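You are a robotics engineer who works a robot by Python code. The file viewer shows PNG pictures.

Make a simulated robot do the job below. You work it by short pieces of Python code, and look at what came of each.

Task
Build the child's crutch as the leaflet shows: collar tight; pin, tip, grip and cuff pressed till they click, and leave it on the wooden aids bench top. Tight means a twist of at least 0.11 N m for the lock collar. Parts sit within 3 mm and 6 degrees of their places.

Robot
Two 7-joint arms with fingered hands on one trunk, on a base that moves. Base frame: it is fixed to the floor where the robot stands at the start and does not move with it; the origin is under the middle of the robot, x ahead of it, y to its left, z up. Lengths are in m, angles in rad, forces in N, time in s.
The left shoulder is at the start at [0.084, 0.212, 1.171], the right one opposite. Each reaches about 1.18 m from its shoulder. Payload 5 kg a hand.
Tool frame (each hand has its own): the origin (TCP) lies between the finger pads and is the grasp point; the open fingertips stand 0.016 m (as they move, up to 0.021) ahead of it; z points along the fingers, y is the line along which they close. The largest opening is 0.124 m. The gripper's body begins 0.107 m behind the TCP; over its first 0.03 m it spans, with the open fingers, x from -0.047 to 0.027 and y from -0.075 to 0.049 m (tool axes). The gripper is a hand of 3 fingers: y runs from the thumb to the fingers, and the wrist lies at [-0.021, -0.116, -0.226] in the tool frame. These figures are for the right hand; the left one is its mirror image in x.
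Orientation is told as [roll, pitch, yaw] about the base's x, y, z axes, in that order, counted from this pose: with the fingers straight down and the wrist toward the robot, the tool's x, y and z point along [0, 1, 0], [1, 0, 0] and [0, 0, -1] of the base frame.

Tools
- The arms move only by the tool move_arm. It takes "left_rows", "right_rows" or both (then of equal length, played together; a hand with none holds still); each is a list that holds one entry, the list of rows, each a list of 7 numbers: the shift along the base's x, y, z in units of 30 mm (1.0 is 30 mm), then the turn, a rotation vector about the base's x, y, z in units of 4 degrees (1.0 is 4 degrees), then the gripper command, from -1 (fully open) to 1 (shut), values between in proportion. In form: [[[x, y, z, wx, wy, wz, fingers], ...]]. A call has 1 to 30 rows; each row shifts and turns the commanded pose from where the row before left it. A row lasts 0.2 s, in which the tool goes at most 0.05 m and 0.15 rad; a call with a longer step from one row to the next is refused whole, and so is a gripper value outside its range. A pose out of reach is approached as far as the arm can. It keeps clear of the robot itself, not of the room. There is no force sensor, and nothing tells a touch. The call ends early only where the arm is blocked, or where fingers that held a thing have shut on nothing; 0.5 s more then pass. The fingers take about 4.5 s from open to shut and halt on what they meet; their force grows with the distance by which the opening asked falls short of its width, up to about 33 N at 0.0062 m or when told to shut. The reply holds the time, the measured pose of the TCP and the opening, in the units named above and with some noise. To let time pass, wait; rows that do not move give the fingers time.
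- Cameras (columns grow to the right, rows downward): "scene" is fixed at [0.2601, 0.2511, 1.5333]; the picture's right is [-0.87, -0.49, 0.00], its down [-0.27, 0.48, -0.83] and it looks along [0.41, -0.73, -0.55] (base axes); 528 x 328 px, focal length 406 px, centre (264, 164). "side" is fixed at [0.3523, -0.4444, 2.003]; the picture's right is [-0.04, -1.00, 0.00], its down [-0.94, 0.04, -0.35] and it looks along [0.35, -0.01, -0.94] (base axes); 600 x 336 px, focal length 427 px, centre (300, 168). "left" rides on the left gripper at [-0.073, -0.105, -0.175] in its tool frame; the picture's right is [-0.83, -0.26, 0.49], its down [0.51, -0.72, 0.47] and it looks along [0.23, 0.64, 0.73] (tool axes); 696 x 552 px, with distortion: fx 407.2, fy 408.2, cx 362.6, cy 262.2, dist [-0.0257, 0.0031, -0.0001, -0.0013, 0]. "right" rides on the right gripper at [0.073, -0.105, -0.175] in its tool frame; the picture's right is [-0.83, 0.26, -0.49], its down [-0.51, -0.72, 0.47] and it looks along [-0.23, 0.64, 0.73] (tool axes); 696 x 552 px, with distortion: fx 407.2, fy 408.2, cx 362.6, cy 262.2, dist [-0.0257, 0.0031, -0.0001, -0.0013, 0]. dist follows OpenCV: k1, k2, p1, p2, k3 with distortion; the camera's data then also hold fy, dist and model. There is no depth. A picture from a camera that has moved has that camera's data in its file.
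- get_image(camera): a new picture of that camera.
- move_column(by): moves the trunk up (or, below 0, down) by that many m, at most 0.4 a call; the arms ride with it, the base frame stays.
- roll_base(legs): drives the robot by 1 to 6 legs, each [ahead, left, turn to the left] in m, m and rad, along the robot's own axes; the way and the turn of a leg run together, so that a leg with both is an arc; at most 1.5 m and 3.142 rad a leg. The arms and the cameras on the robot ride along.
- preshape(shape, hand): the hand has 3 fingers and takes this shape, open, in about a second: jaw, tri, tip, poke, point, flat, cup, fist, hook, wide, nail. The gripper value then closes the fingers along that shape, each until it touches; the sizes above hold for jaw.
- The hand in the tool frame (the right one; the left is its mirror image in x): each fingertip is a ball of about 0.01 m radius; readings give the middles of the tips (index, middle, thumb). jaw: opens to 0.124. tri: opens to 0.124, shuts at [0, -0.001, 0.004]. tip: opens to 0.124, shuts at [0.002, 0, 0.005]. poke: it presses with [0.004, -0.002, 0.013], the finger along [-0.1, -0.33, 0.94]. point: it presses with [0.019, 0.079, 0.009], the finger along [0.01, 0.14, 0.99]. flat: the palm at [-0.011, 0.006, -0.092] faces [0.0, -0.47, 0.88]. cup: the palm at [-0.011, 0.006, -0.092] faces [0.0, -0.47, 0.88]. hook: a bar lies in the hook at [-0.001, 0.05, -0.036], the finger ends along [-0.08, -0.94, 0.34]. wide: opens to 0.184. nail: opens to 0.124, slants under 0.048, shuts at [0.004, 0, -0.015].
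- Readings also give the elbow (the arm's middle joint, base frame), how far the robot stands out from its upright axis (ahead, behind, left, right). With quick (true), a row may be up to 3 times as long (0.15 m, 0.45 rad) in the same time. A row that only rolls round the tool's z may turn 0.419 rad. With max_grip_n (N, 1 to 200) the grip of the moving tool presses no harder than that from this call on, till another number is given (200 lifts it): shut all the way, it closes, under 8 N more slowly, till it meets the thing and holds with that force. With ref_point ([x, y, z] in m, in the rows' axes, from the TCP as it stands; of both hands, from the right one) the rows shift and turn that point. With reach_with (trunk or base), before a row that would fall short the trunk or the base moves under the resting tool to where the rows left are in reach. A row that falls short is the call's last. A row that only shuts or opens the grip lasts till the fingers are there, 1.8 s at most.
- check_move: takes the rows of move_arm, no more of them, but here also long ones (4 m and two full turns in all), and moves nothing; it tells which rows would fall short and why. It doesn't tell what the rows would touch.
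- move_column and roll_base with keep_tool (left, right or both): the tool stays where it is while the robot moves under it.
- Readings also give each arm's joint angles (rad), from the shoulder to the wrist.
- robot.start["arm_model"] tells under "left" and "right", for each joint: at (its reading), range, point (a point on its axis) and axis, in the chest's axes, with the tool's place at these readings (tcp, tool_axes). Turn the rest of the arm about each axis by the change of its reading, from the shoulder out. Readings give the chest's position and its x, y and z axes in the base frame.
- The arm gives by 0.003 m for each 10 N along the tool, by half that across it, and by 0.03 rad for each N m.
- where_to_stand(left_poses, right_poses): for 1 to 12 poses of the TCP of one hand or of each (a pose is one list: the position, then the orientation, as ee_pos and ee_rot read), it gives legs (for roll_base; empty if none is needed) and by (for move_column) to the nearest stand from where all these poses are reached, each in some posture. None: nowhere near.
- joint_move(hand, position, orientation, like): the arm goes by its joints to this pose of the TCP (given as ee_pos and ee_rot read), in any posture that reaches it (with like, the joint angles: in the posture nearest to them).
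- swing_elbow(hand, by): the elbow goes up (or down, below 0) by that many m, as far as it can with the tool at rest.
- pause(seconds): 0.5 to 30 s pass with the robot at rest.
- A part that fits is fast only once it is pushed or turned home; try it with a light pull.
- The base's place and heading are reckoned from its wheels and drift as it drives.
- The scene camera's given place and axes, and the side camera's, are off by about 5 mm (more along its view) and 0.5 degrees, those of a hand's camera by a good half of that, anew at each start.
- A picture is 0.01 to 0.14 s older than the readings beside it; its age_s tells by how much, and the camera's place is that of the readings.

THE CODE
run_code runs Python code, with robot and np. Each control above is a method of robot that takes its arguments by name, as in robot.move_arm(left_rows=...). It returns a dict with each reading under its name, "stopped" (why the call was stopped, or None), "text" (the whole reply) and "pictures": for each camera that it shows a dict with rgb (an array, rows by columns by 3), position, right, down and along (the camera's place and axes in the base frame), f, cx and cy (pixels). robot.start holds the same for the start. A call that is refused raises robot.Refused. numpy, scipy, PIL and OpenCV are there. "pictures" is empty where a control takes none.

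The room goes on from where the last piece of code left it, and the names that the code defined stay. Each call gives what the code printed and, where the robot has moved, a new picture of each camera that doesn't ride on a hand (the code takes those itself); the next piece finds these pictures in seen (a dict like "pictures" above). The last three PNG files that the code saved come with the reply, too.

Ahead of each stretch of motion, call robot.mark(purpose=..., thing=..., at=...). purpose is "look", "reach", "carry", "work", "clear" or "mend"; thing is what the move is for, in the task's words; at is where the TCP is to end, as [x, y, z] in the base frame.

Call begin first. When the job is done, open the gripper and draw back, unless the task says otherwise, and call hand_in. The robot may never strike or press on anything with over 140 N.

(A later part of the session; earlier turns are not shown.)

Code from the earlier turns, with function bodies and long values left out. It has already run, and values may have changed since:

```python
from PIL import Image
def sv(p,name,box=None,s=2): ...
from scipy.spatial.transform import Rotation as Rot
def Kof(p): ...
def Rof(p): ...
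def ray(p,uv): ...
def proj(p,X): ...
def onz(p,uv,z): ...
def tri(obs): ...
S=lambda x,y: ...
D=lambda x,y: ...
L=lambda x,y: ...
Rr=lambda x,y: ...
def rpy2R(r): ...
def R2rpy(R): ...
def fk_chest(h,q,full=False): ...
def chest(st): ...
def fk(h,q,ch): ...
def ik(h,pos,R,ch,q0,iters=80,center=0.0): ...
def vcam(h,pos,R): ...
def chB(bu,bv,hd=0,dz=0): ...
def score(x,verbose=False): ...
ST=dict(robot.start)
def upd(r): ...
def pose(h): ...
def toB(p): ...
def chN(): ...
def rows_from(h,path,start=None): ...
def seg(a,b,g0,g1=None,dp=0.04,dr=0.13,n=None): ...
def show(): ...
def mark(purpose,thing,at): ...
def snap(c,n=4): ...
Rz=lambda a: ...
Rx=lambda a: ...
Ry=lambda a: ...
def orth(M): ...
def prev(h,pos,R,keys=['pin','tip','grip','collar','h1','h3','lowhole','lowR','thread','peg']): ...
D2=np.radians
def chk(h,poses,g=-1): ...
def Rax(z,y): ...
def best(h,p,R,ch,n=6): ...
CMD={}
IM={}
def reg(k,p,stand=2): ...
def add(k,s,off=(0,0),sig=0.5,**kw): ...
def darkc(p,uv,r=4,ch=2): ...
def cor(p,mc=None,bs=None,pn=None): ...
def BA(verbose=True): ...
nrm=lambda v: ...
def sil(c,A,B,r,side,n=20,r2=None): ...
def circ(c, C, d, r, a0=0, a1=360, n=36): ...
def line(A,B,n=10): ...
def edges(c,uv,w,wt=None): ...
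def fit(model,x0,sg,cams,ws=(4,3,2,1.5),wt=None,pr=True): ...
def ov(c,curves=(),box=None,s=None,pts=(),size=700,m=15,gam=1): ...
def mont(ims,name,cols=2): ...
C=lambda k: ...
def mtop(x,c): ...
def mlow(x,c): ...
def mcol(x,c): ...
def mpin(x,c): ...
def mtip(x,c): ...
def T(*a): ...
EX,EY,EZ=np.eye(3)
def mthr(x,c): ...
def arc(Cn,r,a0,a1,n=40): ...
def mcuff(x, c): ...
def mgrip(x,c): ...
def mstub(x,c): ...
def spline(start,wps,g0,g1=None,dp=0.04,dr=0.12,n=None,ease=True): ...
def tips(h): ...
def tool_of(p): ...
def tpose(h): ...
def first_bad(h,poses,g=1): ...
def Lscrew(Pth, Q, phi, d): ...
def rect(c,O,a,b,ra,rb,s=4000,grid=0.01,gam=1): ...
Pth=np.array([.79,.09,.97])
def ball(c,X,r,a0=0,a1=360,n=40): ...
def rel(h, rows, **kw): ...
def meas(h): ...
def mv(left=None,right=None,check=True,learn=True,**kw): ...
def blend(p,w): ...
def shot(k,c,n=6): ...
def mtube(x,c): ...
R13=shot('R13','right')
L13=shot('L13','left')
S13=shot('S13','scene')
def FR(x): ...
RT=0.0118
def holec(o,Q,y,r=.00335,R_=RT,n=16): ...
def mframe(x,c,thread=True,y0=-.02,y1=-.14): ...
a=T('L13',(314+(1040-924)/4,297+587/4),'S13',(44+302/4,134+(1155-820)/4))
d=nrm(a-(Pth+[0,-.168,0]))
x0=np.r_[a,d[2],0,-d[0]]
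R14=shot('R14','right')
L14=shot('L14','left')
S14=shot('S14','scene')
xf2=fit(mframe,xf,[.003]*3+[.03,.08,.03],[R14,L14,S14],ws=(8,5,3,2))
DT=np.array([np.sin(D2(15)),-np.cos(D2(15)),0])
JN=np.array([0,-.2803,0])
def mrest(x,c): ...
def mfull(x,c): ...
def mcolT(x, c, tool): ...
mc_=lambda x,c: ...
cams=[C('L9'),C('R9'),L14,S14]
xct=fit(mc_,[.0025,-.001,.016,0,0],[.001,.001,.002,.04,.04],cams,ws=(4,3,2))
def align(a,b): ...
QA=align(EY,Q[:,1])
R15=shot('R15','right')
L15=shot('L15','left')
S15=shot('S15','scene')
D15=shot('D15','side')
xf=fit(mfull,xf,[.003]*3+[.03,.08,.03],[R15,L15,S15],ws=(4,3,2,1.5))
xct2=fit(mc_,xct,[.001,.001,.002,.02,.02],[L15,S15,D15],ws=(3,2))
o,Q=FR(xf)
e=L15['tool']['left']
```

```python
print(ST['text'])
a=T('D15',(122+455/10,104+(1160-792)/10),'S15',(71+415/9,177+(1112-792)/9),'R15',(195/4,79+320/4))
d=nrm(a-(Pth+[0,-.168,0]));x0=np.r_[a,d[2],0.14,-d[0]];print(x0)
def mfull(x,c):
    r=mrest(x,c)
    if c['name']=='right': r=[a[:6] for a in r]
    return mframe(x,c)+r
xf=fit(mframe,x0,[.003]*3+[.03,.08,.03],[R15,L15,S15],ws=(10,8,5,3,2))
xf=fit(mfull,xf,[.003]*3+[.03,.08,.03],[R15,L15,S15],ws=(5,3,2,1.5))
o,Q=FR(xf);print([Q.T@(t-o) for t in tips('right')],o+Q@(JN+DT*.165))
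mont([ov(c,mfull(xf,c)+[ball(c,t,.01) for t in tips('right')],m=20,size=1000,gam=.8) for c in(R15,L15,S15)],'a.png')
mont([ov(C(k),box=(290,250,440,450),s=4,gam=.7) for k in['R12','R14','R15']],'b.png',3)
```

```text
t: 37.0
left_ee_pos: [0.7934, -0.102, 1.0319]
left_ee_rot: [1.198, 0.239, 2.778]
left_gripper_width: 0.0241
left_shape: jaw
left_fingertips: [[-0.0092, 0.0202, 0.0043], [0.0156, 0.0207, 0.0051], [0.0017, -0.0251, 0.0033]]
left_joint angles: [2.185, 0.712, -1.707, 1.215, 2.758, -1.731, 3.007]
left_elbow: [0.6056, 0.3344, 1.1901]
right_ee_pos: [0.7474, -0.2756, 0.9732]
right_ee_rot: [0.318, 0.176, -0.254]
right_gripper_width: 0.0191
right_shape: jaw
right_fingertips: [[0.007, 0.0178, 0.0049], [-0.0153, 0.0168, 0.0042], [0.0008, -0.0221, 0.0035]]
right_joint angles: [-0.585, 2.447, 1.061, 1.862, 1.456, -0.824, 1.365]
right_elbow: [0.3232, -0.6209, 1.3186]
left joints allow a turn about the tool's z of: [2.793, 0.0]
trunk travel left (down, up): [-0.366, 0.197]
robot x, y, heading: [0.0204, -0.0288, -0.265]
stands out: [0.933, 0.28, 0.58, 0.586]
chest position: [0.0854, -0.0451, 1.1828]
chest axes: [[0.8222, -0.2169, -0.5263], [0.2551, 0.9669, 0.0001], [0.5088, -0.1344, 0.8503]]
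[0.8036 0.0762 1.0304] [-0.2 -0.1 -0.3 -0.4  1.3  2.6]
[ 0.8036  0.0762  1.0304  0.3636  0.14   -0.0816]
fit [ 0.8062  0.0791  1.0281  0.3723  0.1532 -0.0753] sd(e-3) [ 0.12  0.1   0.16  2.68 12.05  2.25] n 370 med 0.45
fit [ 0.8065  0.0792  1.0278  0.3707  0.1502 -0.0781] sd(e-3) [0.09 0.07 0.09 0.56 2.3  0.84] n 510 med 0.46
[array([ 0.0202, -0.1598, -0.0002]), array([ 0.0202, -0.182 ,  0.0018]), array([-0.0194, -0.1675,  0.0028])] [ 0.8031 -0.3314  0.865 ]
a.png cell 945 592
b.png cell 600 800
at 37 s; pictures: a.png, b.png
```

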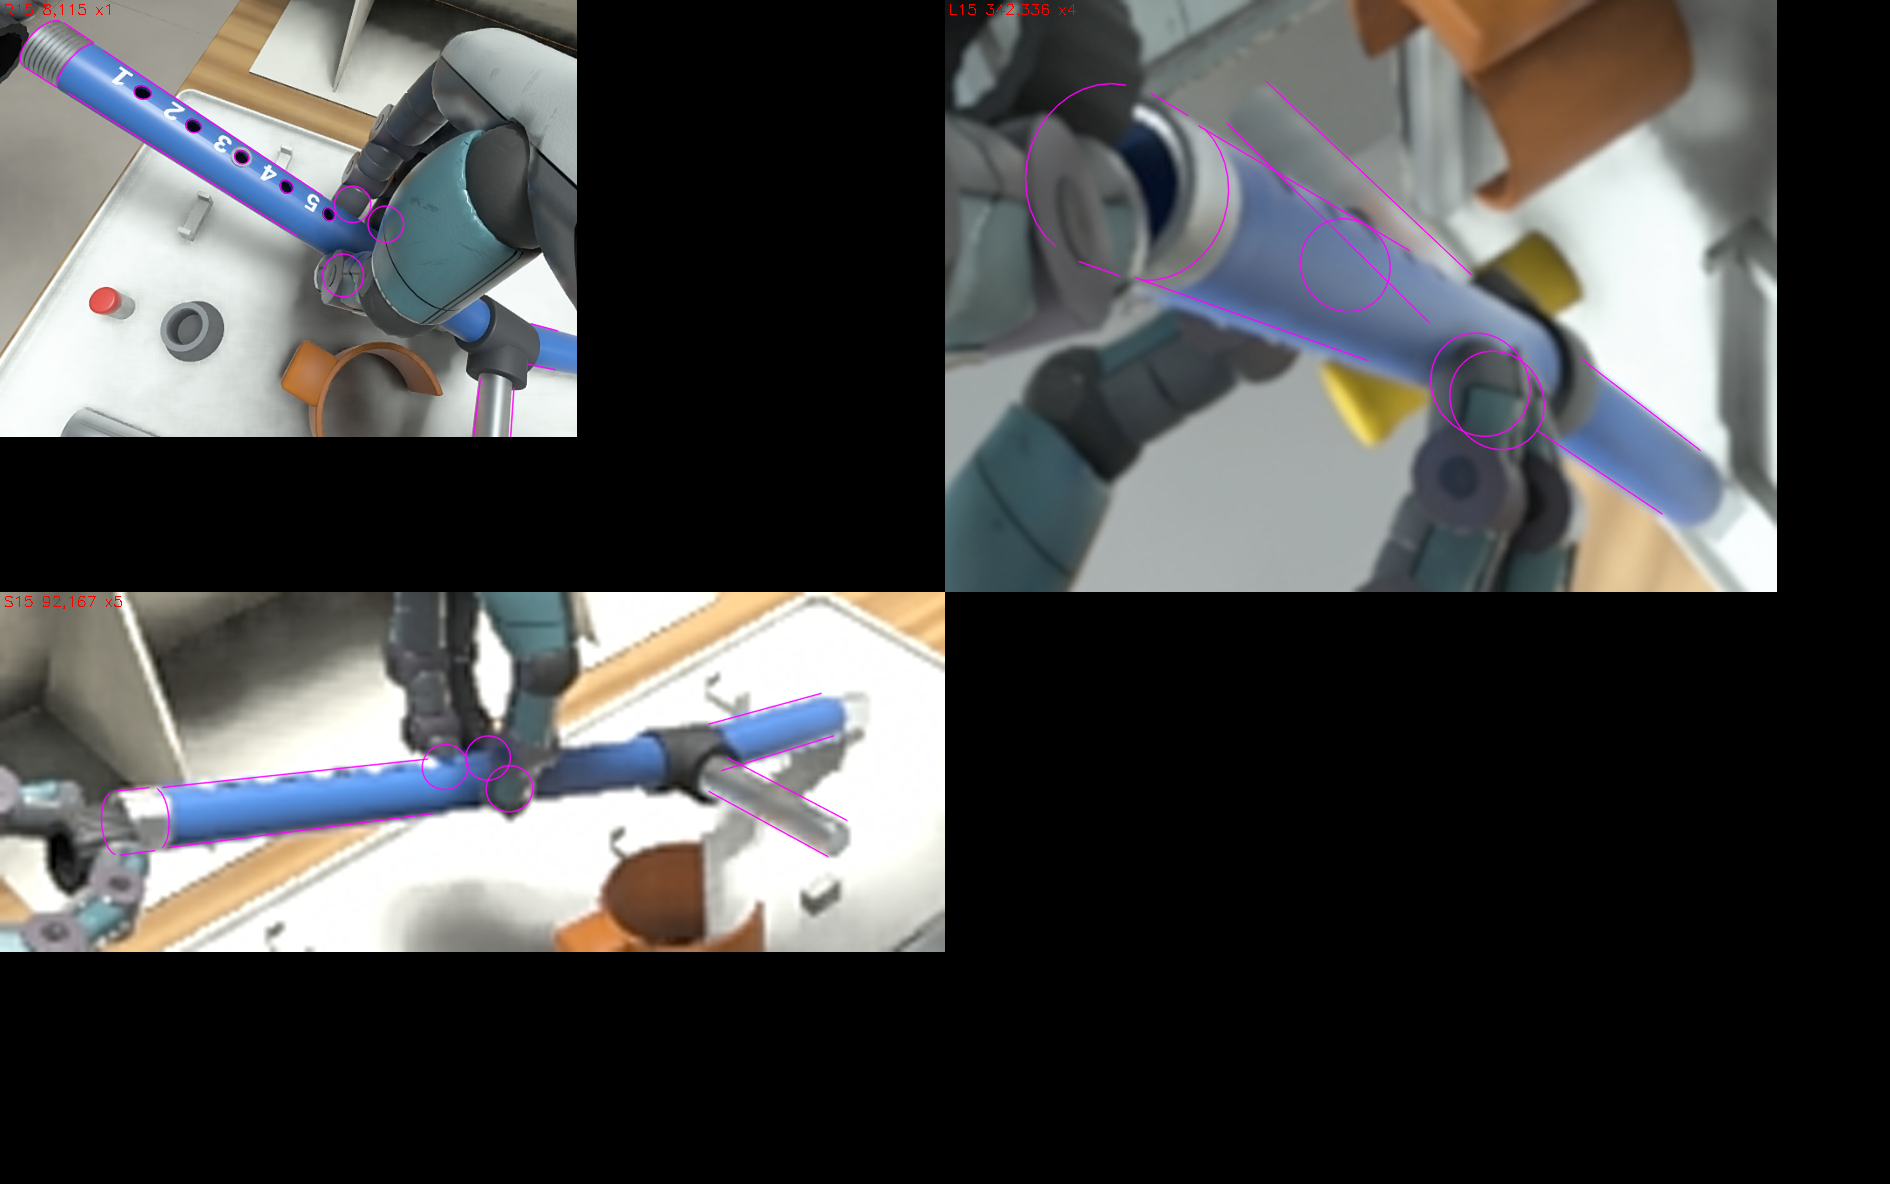

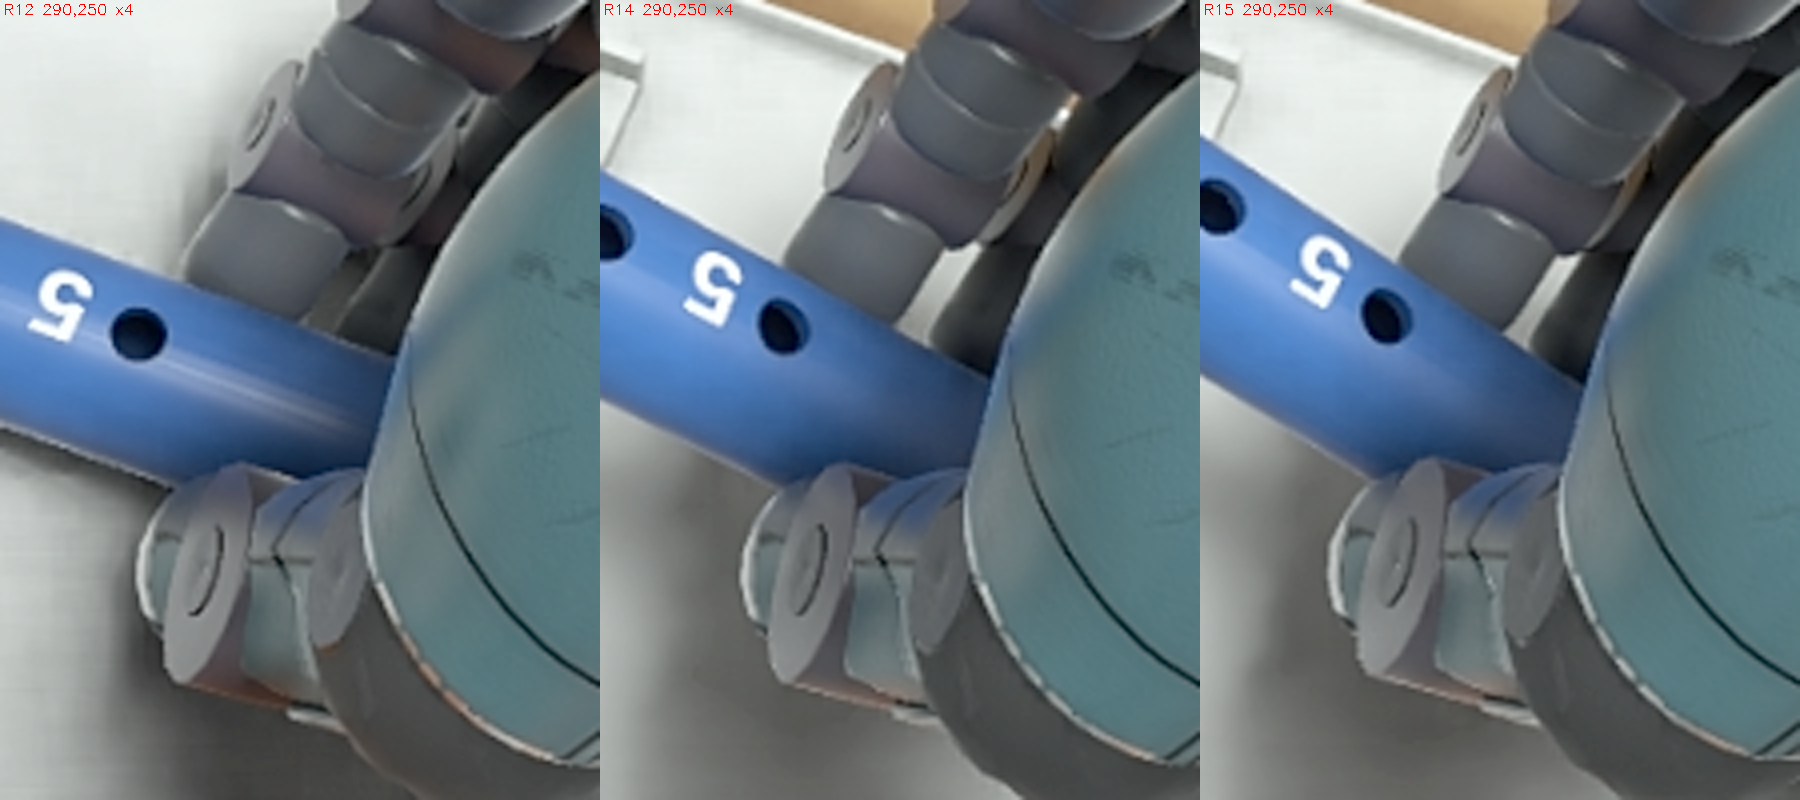

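```python
upd(robot.pause(seconds=1.0));print(ST['t'],ST['right_fingertips'],ST['right_gripper_width'])
R16=shot('R16','right');L16=shot('L16','left');S16=shot('S16','scene');D16=shot('D16','side')
xf=fit(mfull,xf,[.003]*3+[.03,.08,.03],[R16,L16,S16],ws=(8,5,3,2,1.5))
x2=fit(mfull,xf,[.003]*3+[.03,.08,.03],[R16,S16],ws=(3,2,1.5))
o,Q=FR(xf);print([Q.T@(t-o) for t in tips('right')],o+Q@(JN+DT*.165))
mont([ov(c,mfull(xf,c),m=20,size=1000,gam=.8) for c in(R16,L16,S16)]+[ov(L16,box=(500,360,620,500),s=5)],'a.png')
```

```text
38.0 [[0.007, 0.0178, 0.0049], [-0.0156, 0.0167, 0.0033], [0.0008, -0.0221, 0.0035]] 0.0191
fit [ 0.8067  0.0791  1.028   0.3724  0.1527 -0.0798] sd(e-3) [0.09 0.07 0.09 0.57 2.35 0.85] n 521 med 0.46
fit [ 0.8067  0.0792  1.0279  0.376   0.1564 -0.0775] sd(e-3) [0.11 0.1  0.15 1.29 4.61 1.41] n 379 med 0.45
[array([ 0.02  , -0.1595,  0.    ]), array([ 0.02  , -0.1819,  0.003 ]), array([-0.0195, -0.1673,  0.0029])] [ 0.8023 -0.3313  0.8645]
a.png cell 945 700
at 38 s; pictures: scene, side, a.png
```

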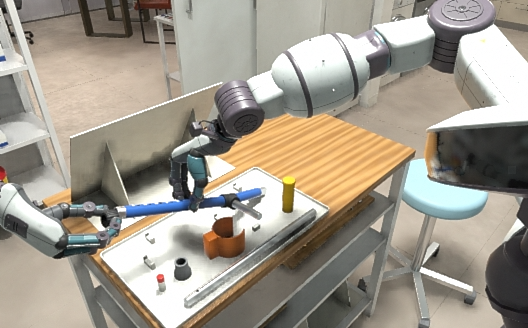

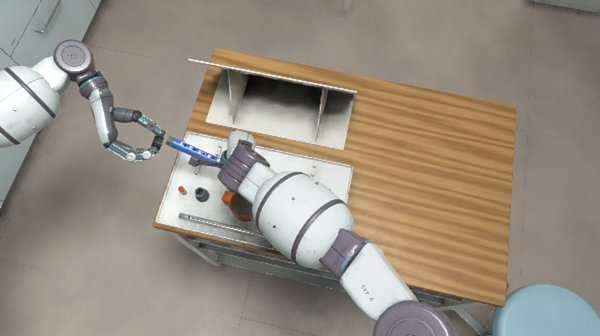

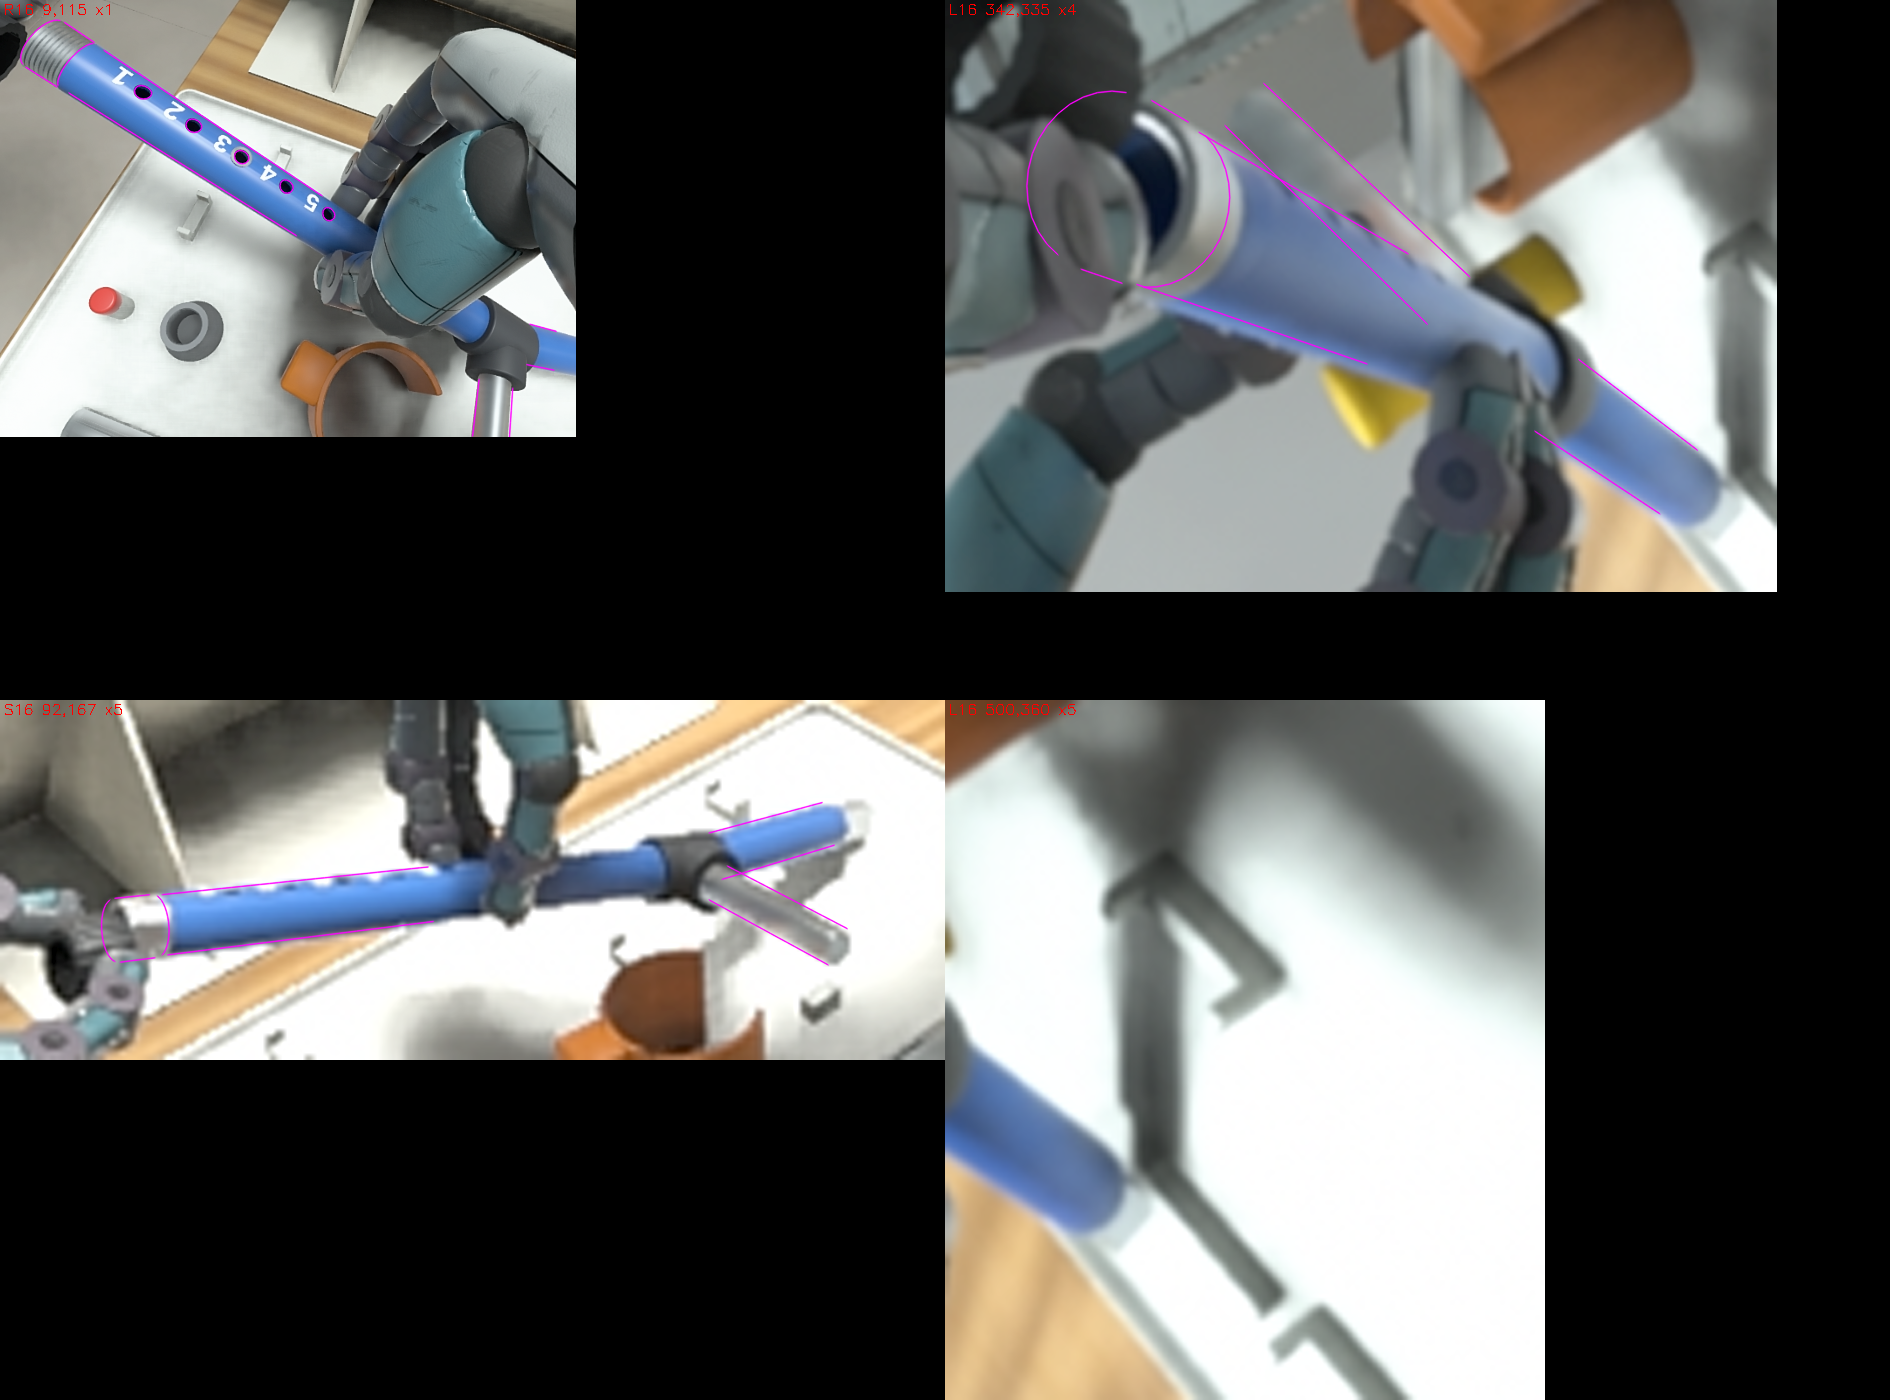

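```python
def mjoint(x,c):
    d=x[6:9];xfr=x[:6].copy();p,R=c['tool']['left']
    if c['name']=='left':
        xfr[:3]-=d;o,Q=FR(xfr);f=lambda y:o+Q[:,1]*y
        cs=[sil(c,f(-.02),f(-.14),RT,s,20) for s in(1,-1)]+[circ(c,f(-.0162),Q[:,1],.0122,-70,70,24)]
        return cs+mcolT(x[9:14],c,(p,R))[:3]
    cs=mframe(xfr,c)+mcolT(x[9:14],c,(p+d,R))
    if c['name']=='right': cs+=[circ(c,p+d+R@x[9:12],R[:,2],x[14],-180,180,40)]
    return cs
SJ=[.003]*3+[.03,.05,.03]+[.0015]*3+[.0005,.0005,.001,.01,.01,.001]
xj=fit(mjoint,np.r_[xf,0,0,0,xct,.013],SJ,[R16,L16,S16],ws=(5,4,3,2,1.5))
def report(xj,c):
    o,Q=FR(xj);p,R=c['tool']['left'];print('mouth in frame axes',Q.T@(p+xj[6:9]+R@xj[9:12]-o),Q.T@R[:,2])
report(xj,L16)
mont([ov(c,mjoint(xj,c),box=np.r_[proj(c,xj[:3])-m,proj(c,xj[:3])+m],size=800,gam=.6) for c,m in((R16,80),(L16,80))],'b.png')
o,Q=FR(xj);QA=align(EY,Q[:,1]);cT=xj[9:12].copy()
# command offset: where the hand truly is, against what is commanded
CMD['left']=(L16['tool']['left'][0]+xj[6:9],CMD['left'][1])
mv(spline(CMD['left'],[Lscrew(o,QA,-160,-0.004)],1,n=4),learn=False)
R17=shot('R17','right');L17=shot('L17','left');S17=shot('S17','scene')
xj=fit(mjoint,xj,SJ,[R17,L17,S17],ws=(5,4,3,2,1.5));report(xj,L17)
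mont([ov(c,mjoint(xj,c),box=np.r_[proj(c,xj[:3])-m,proj(c,xj[:3])+m],size=800,gam=.6) for c,m in((R17,80),(L17,80),(S17,35))],'a.png',3)
```

```text
fit [ 0.8067  0.0793  1.0277  0.3715  0.1409 -0.079  -0.0026 -0.0005  0.0001  0.0034 -0.0011  0.0156  0.005   0.001   0.014 ] sd(e-3) [0.11 0.09 0.15 2.36 9.17 1.93 0.3  0.57 0.17 0.2  0.27 0.56 7.61 8.74 0.18] n 480 med 0.43
mouth in frame axes [-0.0167  0.0057 -0.0021] [ 0.0882 -0.996   0.014 ]
b.png cell 800 800
left err mm [1.8 0.2 0.1] deg [ 0.16  0.08 -0.23] w 0.0239 [[-0.0092, 0.0202, 0.0043], [0.0156, 0.0207, 0.0051], [0.0001, -0.025, 0.0051]]
fit [ 0.805   0.079   1.0278  0.3739  0.1487 -0.065  -0.0024  0.0001 -0.0005  0.003  -0.0014  0.0154 -0.006   0.0068  0.0127] sd(e-3) [0.1  0.1  0.15 2.29 9.22 1.88 0.38 0.53 0.19 0.2  0.27 0.56 4.8  6.14 0.08] n 523 med 0.43
mouth in frame axes [ 0.0016  0.0046 -0.0008] [-0.0161 -0.9999 -0.0024]
a.png cell 800 800
at 39 s; pictures: scene, side, b.png
```

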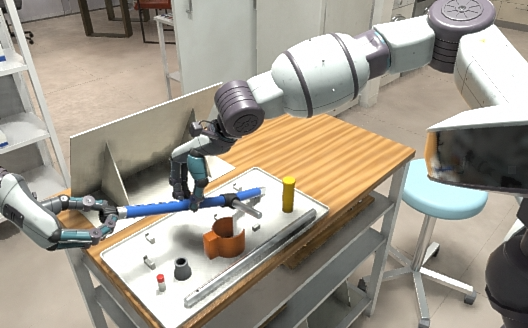

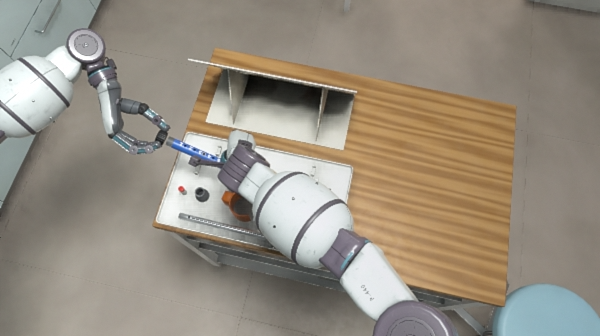

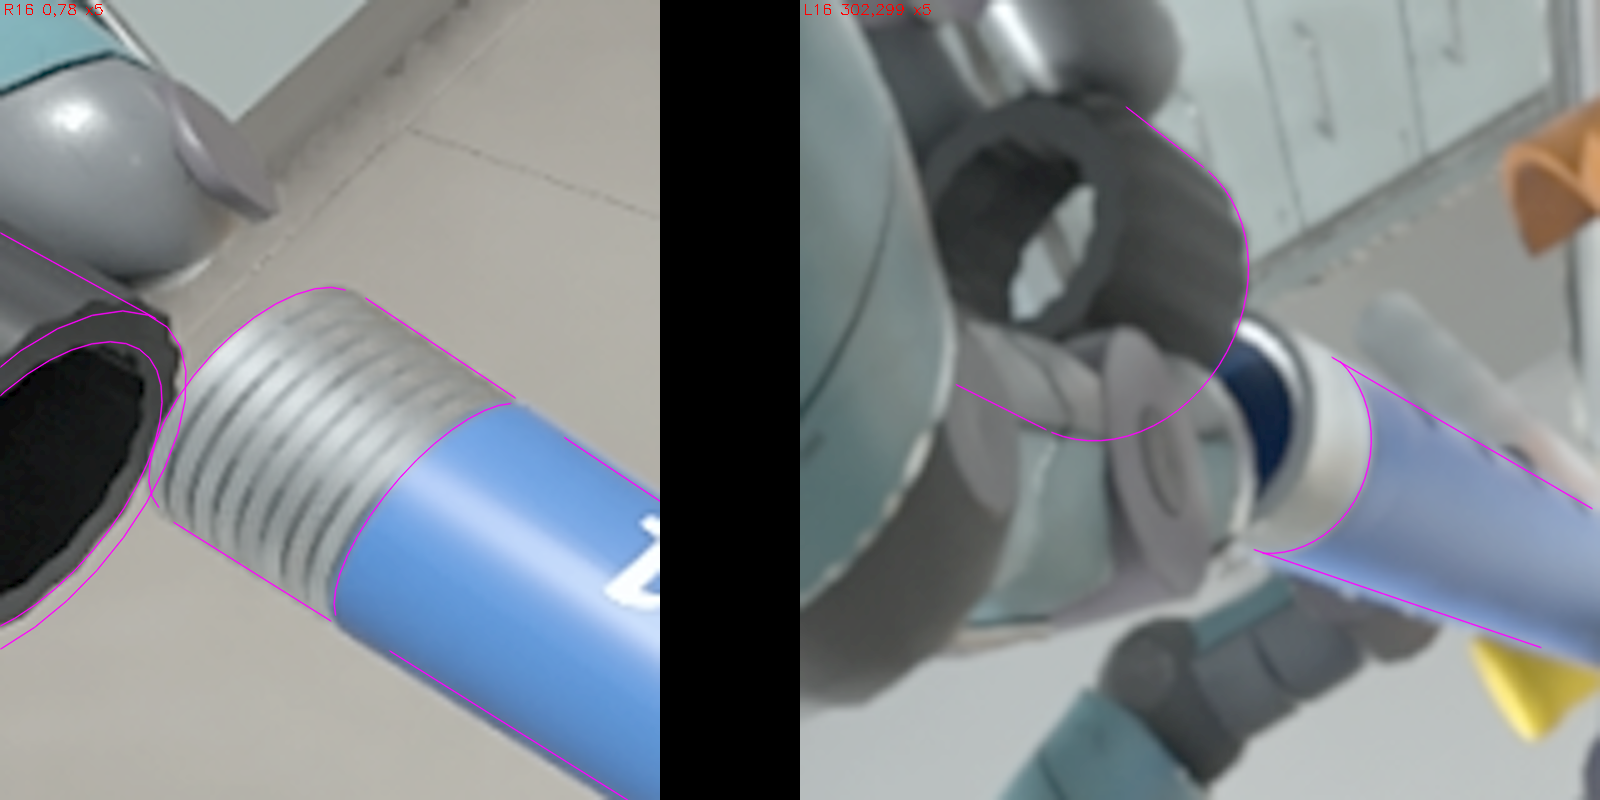

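```python
def jview(xj,cs,name='a.png'): mont([ov(c,mjoint(xj,c),box=np.r_[proj(c,xj[:3])-m,proj(c,xj[:3])+m],size=640,gam=.6) for c,m in zip(cs,(80,80,35))],name,3)
jview(xj,[R17,L17,S17])
print(first_bad('left',[Lscrew(o,QA,a,0) for a in range(-160,360,20)]),ST['left_joint angles'])
```

```text
a.png cell 640 640
(18, 'row 19, 20, 21, 22, 23, 24, 25, 26 (row 19: joint 6, 7 at its end (1 is at the sho') [2.178, 0.623, -1.695, 1.082, 2.695, -1.854, 2.887]
at 39 s; pictures: scene, side, a.png
```

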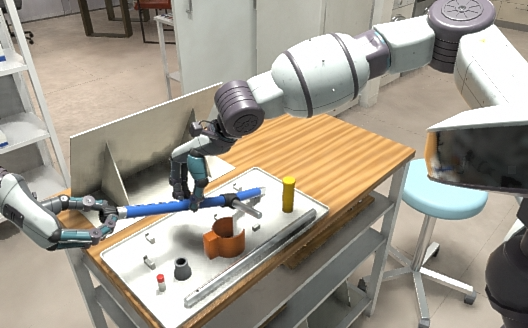

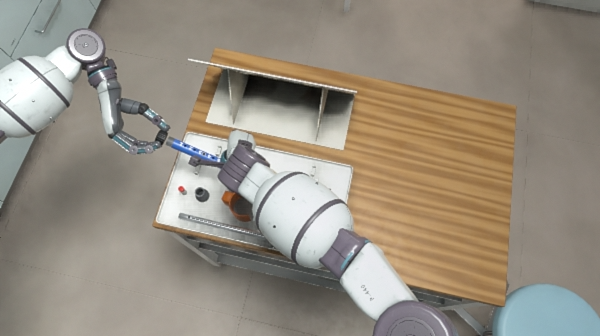

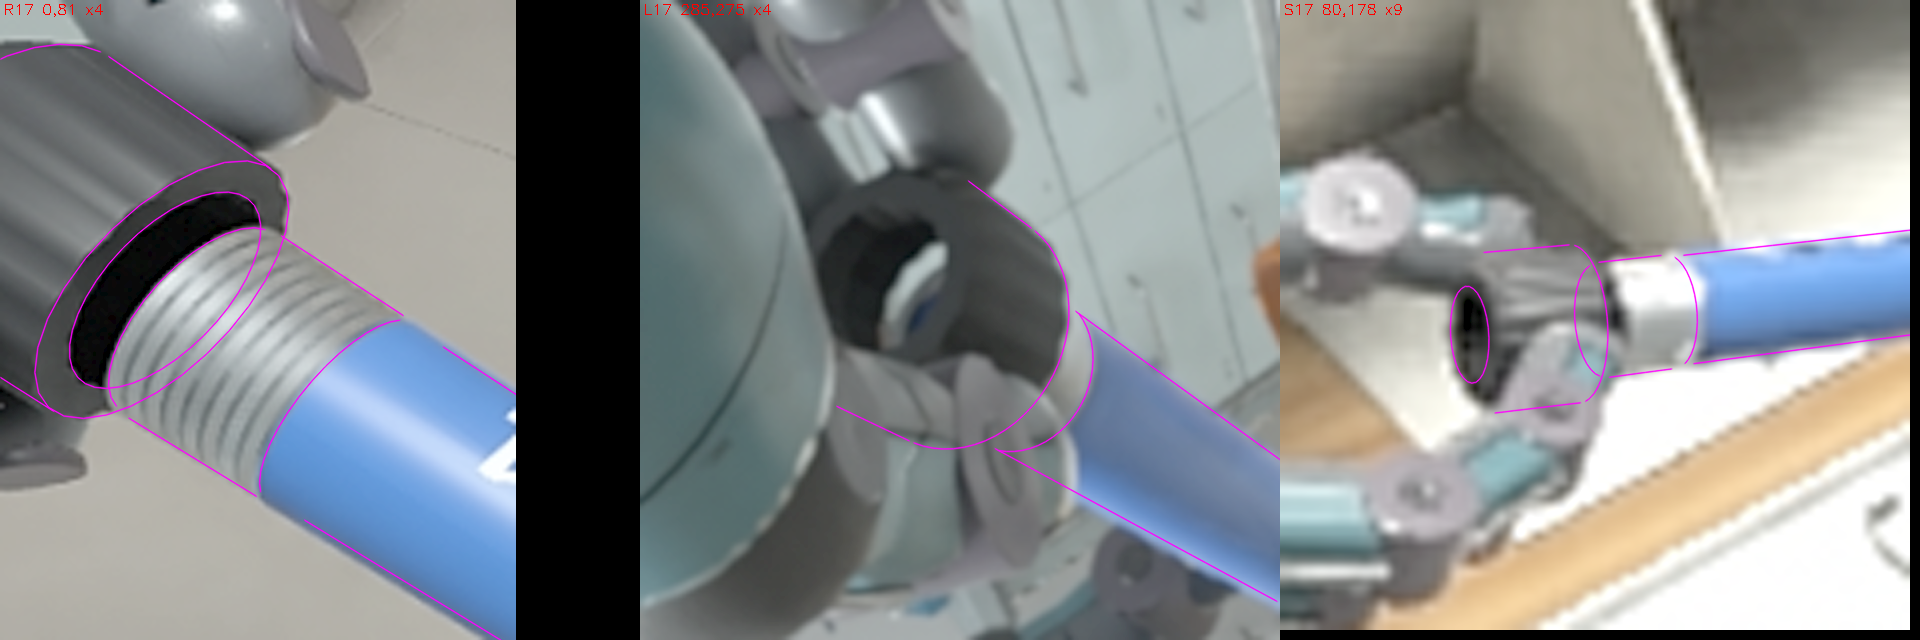

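```python
o,Q=FR(xj);QA=align(EY,Q[:,1]);cT=xj[9:12].copy()
CMD['left']=(L17['tool']['left'][0]+xj[6:9],CMD['left'][1])
mark('work','lock collar',Lscrew(o,QA,-160,0.016)[0])
mv([(*Lscrew(o,QA,-160,d),1) for d in(-.003,-.0015,0,.0015,.003,.005)],learn=False)
R18=shot('R18','right');L18=shot('L18','left');S18=shot('S18','scene')
def mjoint2(x,c):
    d=x[6:9];xfr=x[:6].copy();p,R=c['tool']['left']
    if c['name']=='left':
        xfr[:3]-=d;o,Q=FR(xfr);f=lambda y:o+Q[:,1]*y
        return [sil(c,f(-.03),f(-.14),RT,s,20) for s in(1,-1)]+mcolT(x[9:14],c,(p,R))[:3]
    return mframe(xfr,c,False)+mcolT(x[9:14],c,(p+d,R))
def jview(xj,cs,name='a.png'): mont([ov(c,mjoint2(xj,c),box=np.r_[proj(c,xj[:3])-m,proj(c,xj[:3])+m],size=640,gam=.6) for c,m in zip(cs,(80,80,35))],name,3)
xk=fit(mjoint2,xj,SJ,[R18,L18,S18],ws=(8,5,3,2,1.5));report(xk,L18);jview(xk,[R18,L18,S18])
```

```text
left err mm [ 2.3 -0.8  0.3] deg [ 0.01  0.12 -0.05] w 0.0241 [[-0.0092, 0.0202, 0.0043], [0.016, 0.0202, 0.0033], [0.0001, -0.025, 0.0051]]
fit [ 0.8048  0.0786  1.0275  0.3738  0.1367 -0.0661 -0.0023  0.0008 -0.0005  0.0029 -0.0014  0.0146 -0.0003  0.0113  0.0127] sd(e-3) [0.21 0.12 0.35 3.42 9.02 2.61 0.38 0.54 0.23 0.2  0.28 0.56 4.82 6.04 1.  ] n 362 med 0.37
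mouth in frame axes [ 0.0003 -0.0037 -0.0001] [-0.0028 -1.      0.    ]
a.png cell 640 640
at 41 s; pictures: scene, side, a.png
```

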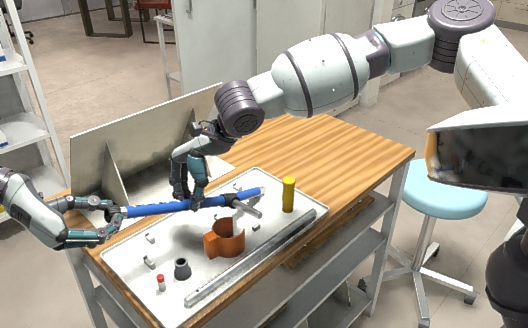

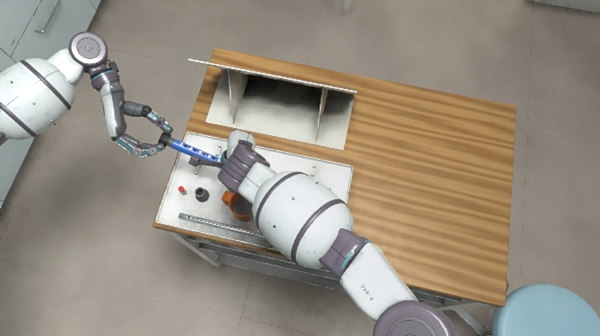

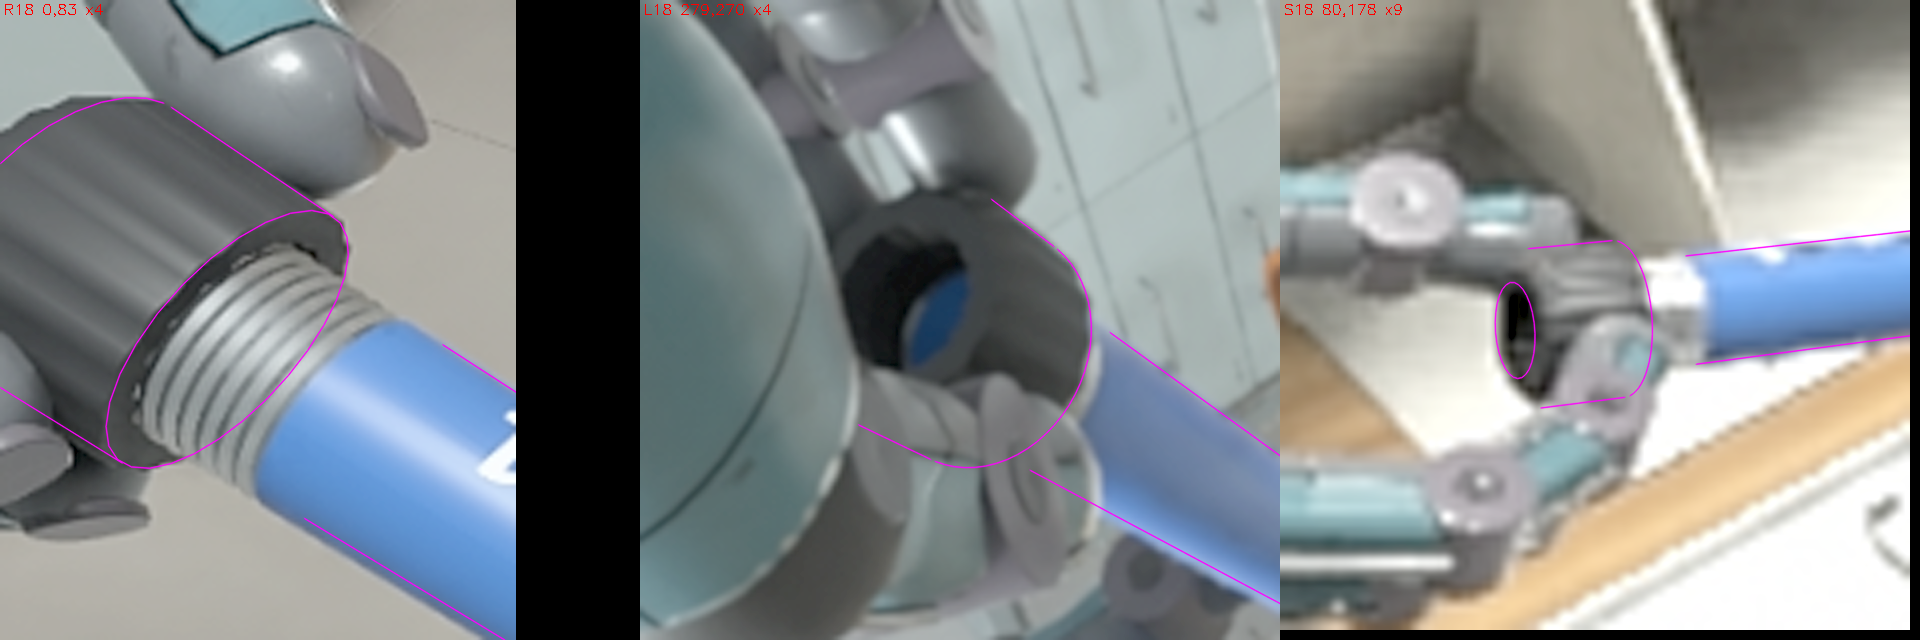

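```python
mv([(*Lscrew(o,QA,-160,d),1) for d in(.0065,.008)],learn=False)
R19=shot('R19','right');L19=shot('L19','left');S19=shot('S19','scene')
xk=fit(mjoint2,xk,SJ,[R19,L19,S19],ws=(8,5,3,2,1.5));report(xk,L19);jview(xk,[R19,L19,S19])
```

```text
left err mm [1.5 0.7 0.8] deg [-0.05  0.11 -0.04] w 0.0238 [[-0.0092, 0.0202, 0.0043], [0.0165, 0.0205, 0.0052], [0.0001, -0.025, 0.0051]]
fit [ 0.8046  0.0788  1.0278  0.3717  0.1344 -0.0682 -0.0022 -0.0006 -0.0002  0.0029 -0.0014  0.0146 -0.0058  0.0151  0.0127] sd(e-3) [0.21 0.12 0.35 3.46 9.01 2.59 0.38 0.53 0.23 0.2  0.28 0.56 5.07 5.98 1.  ] n 364 med 0.37
mouth in frame axes [-0.0004 -0.0067  0.0003] [-0.0009 -1.     -0.0008]
a.png cell 640 640
at 42 s; pictures: scene, side, a.png
```

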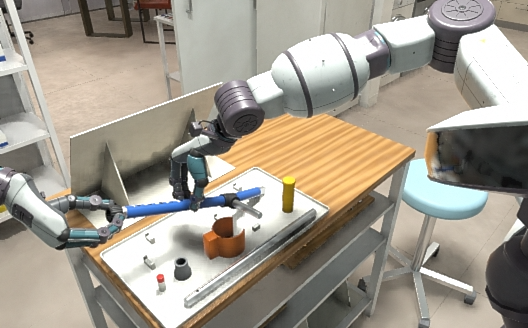

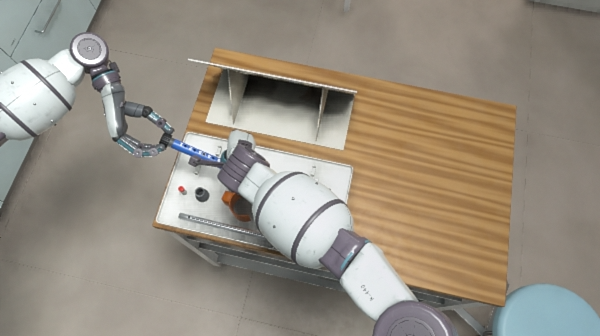

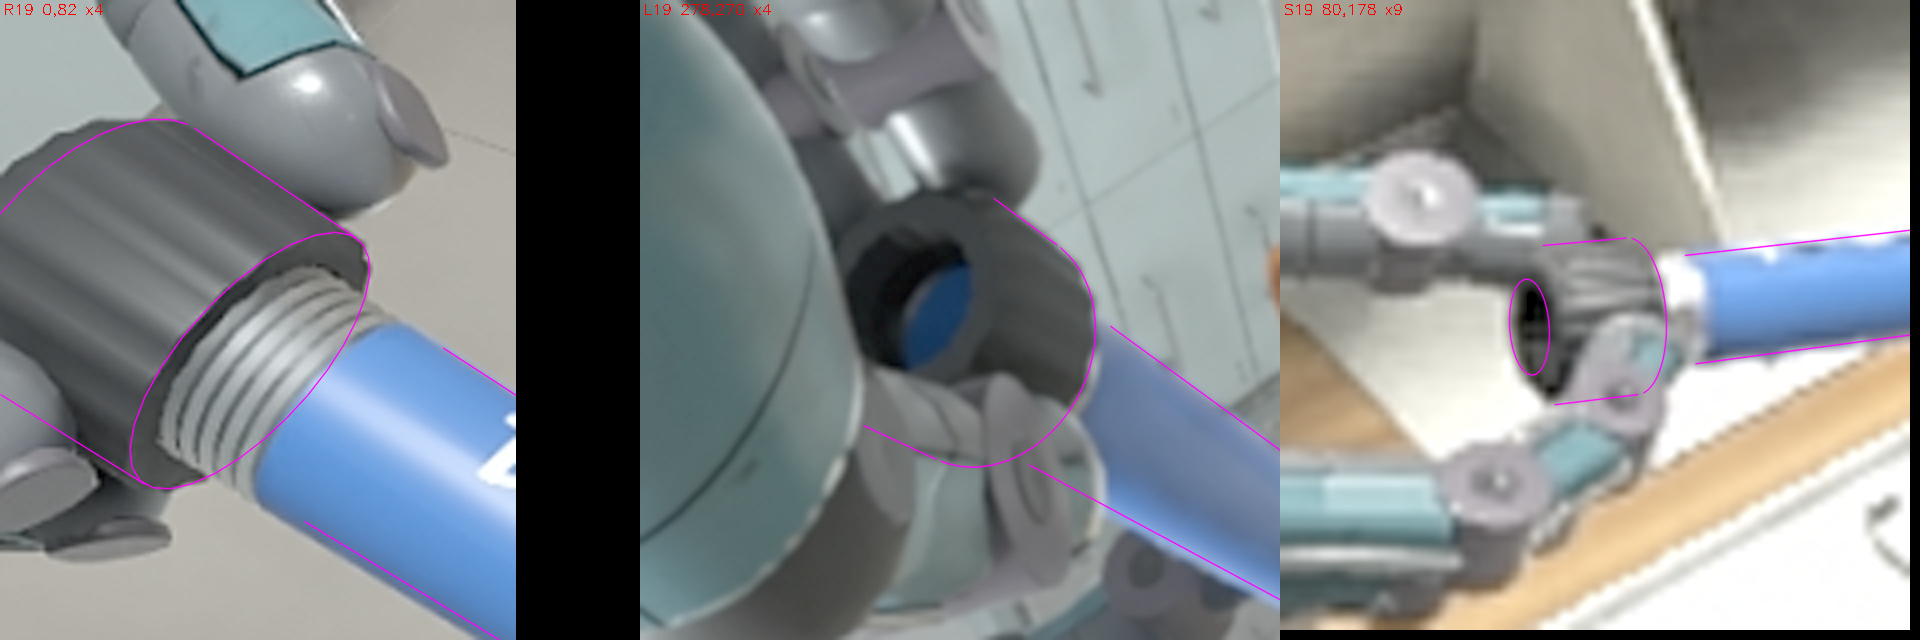

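```python
mv([(*Lscrew(o,QA,-160,d),1) for d in(.010,.0115,.013)],learn=False)
R20=shot('R20','right');L20=shot('L20','left');S20=shot('S20','scene')
xk=fit(mjoint2,xk,SJ,[R20,L20,S20],ws=(8,5,3,2,1.5));report(xk,L20);jview(xk,[R20,L20,S20])
```

```text
left err mm [1.8 2.4 0.8] deg [-0.07  0.13 -0.  ] w 0.0242 [[-0.0092, 0.0202, 0.0043], [0.0165, 0.0205, 0.0052], [0.0001, -0.025, 0.0051]]
fit [ 0.8042  0.0777  1.0276  0.3748  0.1372 -0.0678 -0.0027 -0.0007  0.0001  0.0031 -0.0014  0.0141  0.0003  0.0101  0.0127] sd(e-3) [0.21 0.12 0.36 3.55 9.14 2.66 0.39 0.54 0.23 0.2  0.28 0.56 6.37 6.04 1.  ] n 362 med 0.4
mouth in frame axes [-0.0004 -0.0086 -0.0001] [-0.0005 -1.      0.0027]
a.png cell 640 640
at 43 s; pictures: scene, side, a.png
```

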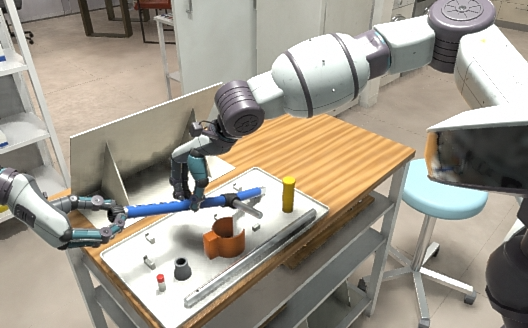

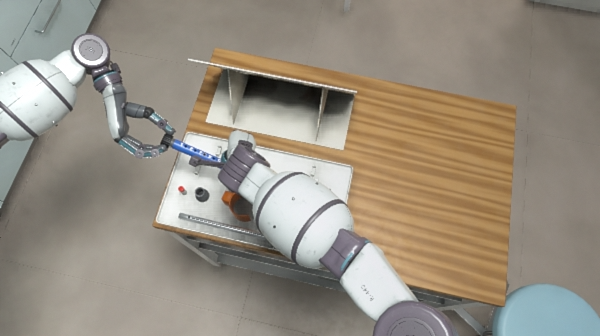

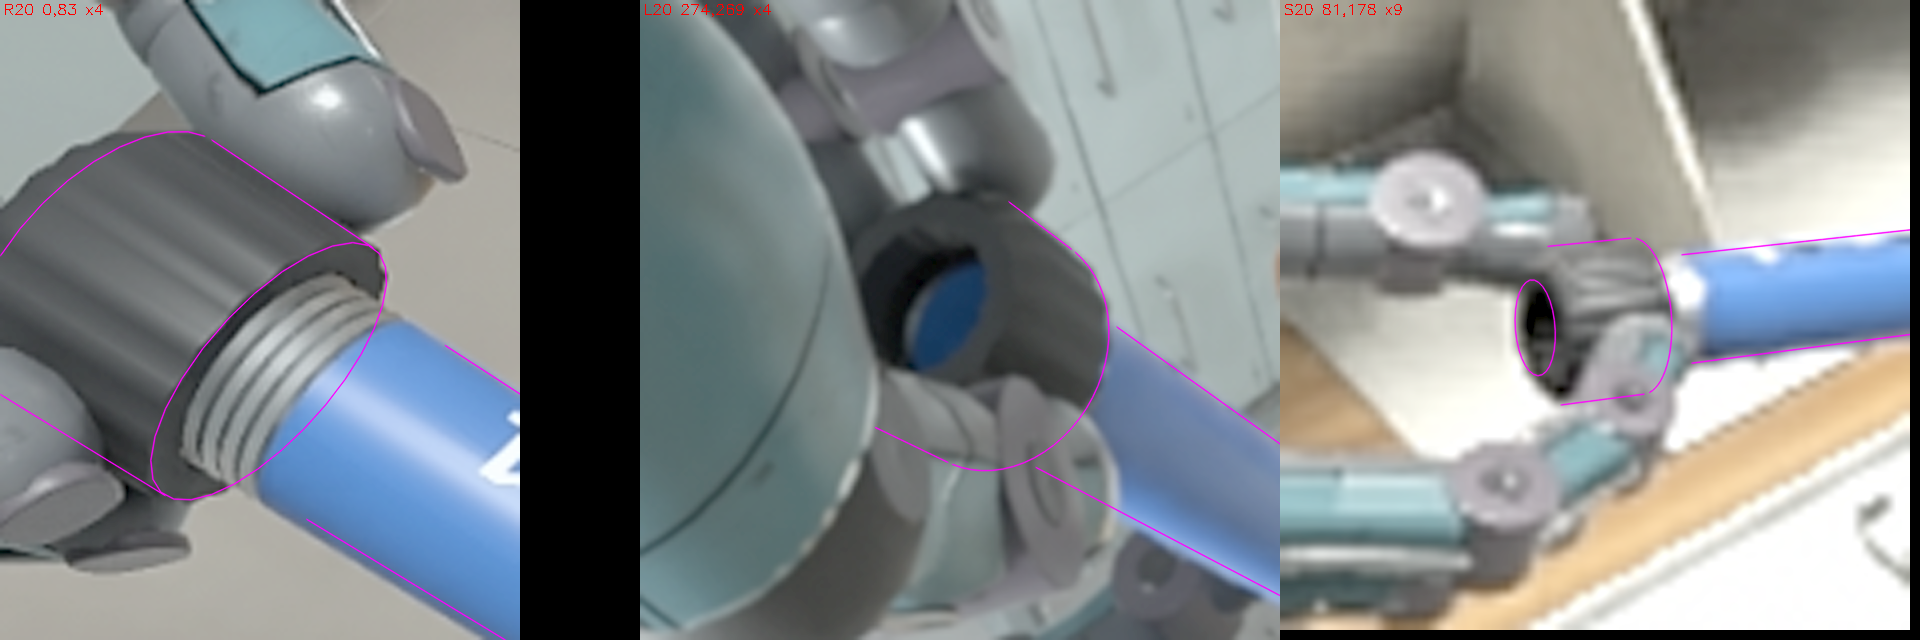

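```python
cnt=[20]
def shots(*cs):
    cnt[0]+=1;return [shot({'left':'L','right':'R','scene':'S','side':'D'}[c]+str(cnt[0]),c) for c in cs]
def mcolF(x,c):
    o,Q=FR(x);f=lambda y:o+Q[:,1]*y
    if c['name']=='right': return mframe(x,c,False)+[a[:6] for a in mrest(x,c)]+[circ(c,f(-x[6]),Q[:,1],.0168,-100,100,30),circ(c,f(-x[6]),Q[:,1],.0125,-60,60,20)]
    return mframe(x,c,False,y0=-.04)+mrest(x,c)
SF=[.003]*3+[.03,.08,.03,.003]
def track(x,name='a.png'):
    r,s=shots('right','scene');x=fit(mcolF,x,SF,[r,s],ws=(10,6,4,2,1.5))
    mont([ov(r,mcolF(x,r),box=(0,60,600,552),s=2,gam=.7),ov(s,mcolF(x,s),box=(40,120,290,300),s=3)],name)
    Image.open(name).crop((0,0,1950,984)).save(name);return x
xs_=fit(mcolF,np.r_[xk[:6],.0086],SF,[R20,S20])
phi=-160
def screw(p0,p1,d0,d1,step=8,g=1,**kw):
    n=int(np.ceil(abs(p1-p0)/step));s=np.arange(1,n+1)/n
    return mv([(*Lscrew(o,QA,p0+(p1-p0)*t,d0+(d1-d0)*t),g) for t in s],learn=False,**kw)
screw(-160,-40,.013,.0135)
xs_=track(xs_)
```

```text
fit [ 0.8042  0.0778  1.0274  0.3743  0.1607 -0.0645  0.0083] sd(e-3) [0.19 0.13 0.37 1.79 4.51 1.56 0.18] n 322 med 0.37
left err mm [1.2 1.8 2.4] deg [-0.04  0.07 -0.05] w 0.0233 [[-0.0089, 0.0196, 0.0045], [0.0154, 0.02, 0.004], [0.0016, -0.0255, 0.0038]]
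fit [ 0.8068  0.078   1.0273  0.3752  0.1577 -0.0697  0.0103] sd(e-3) [0.19 0.13 0.38 1.84 4.61 1.59 0.19] n 309 med 0.4
a.png cell 1200 984
at 46 s; pictures: scene, side, a.png
```

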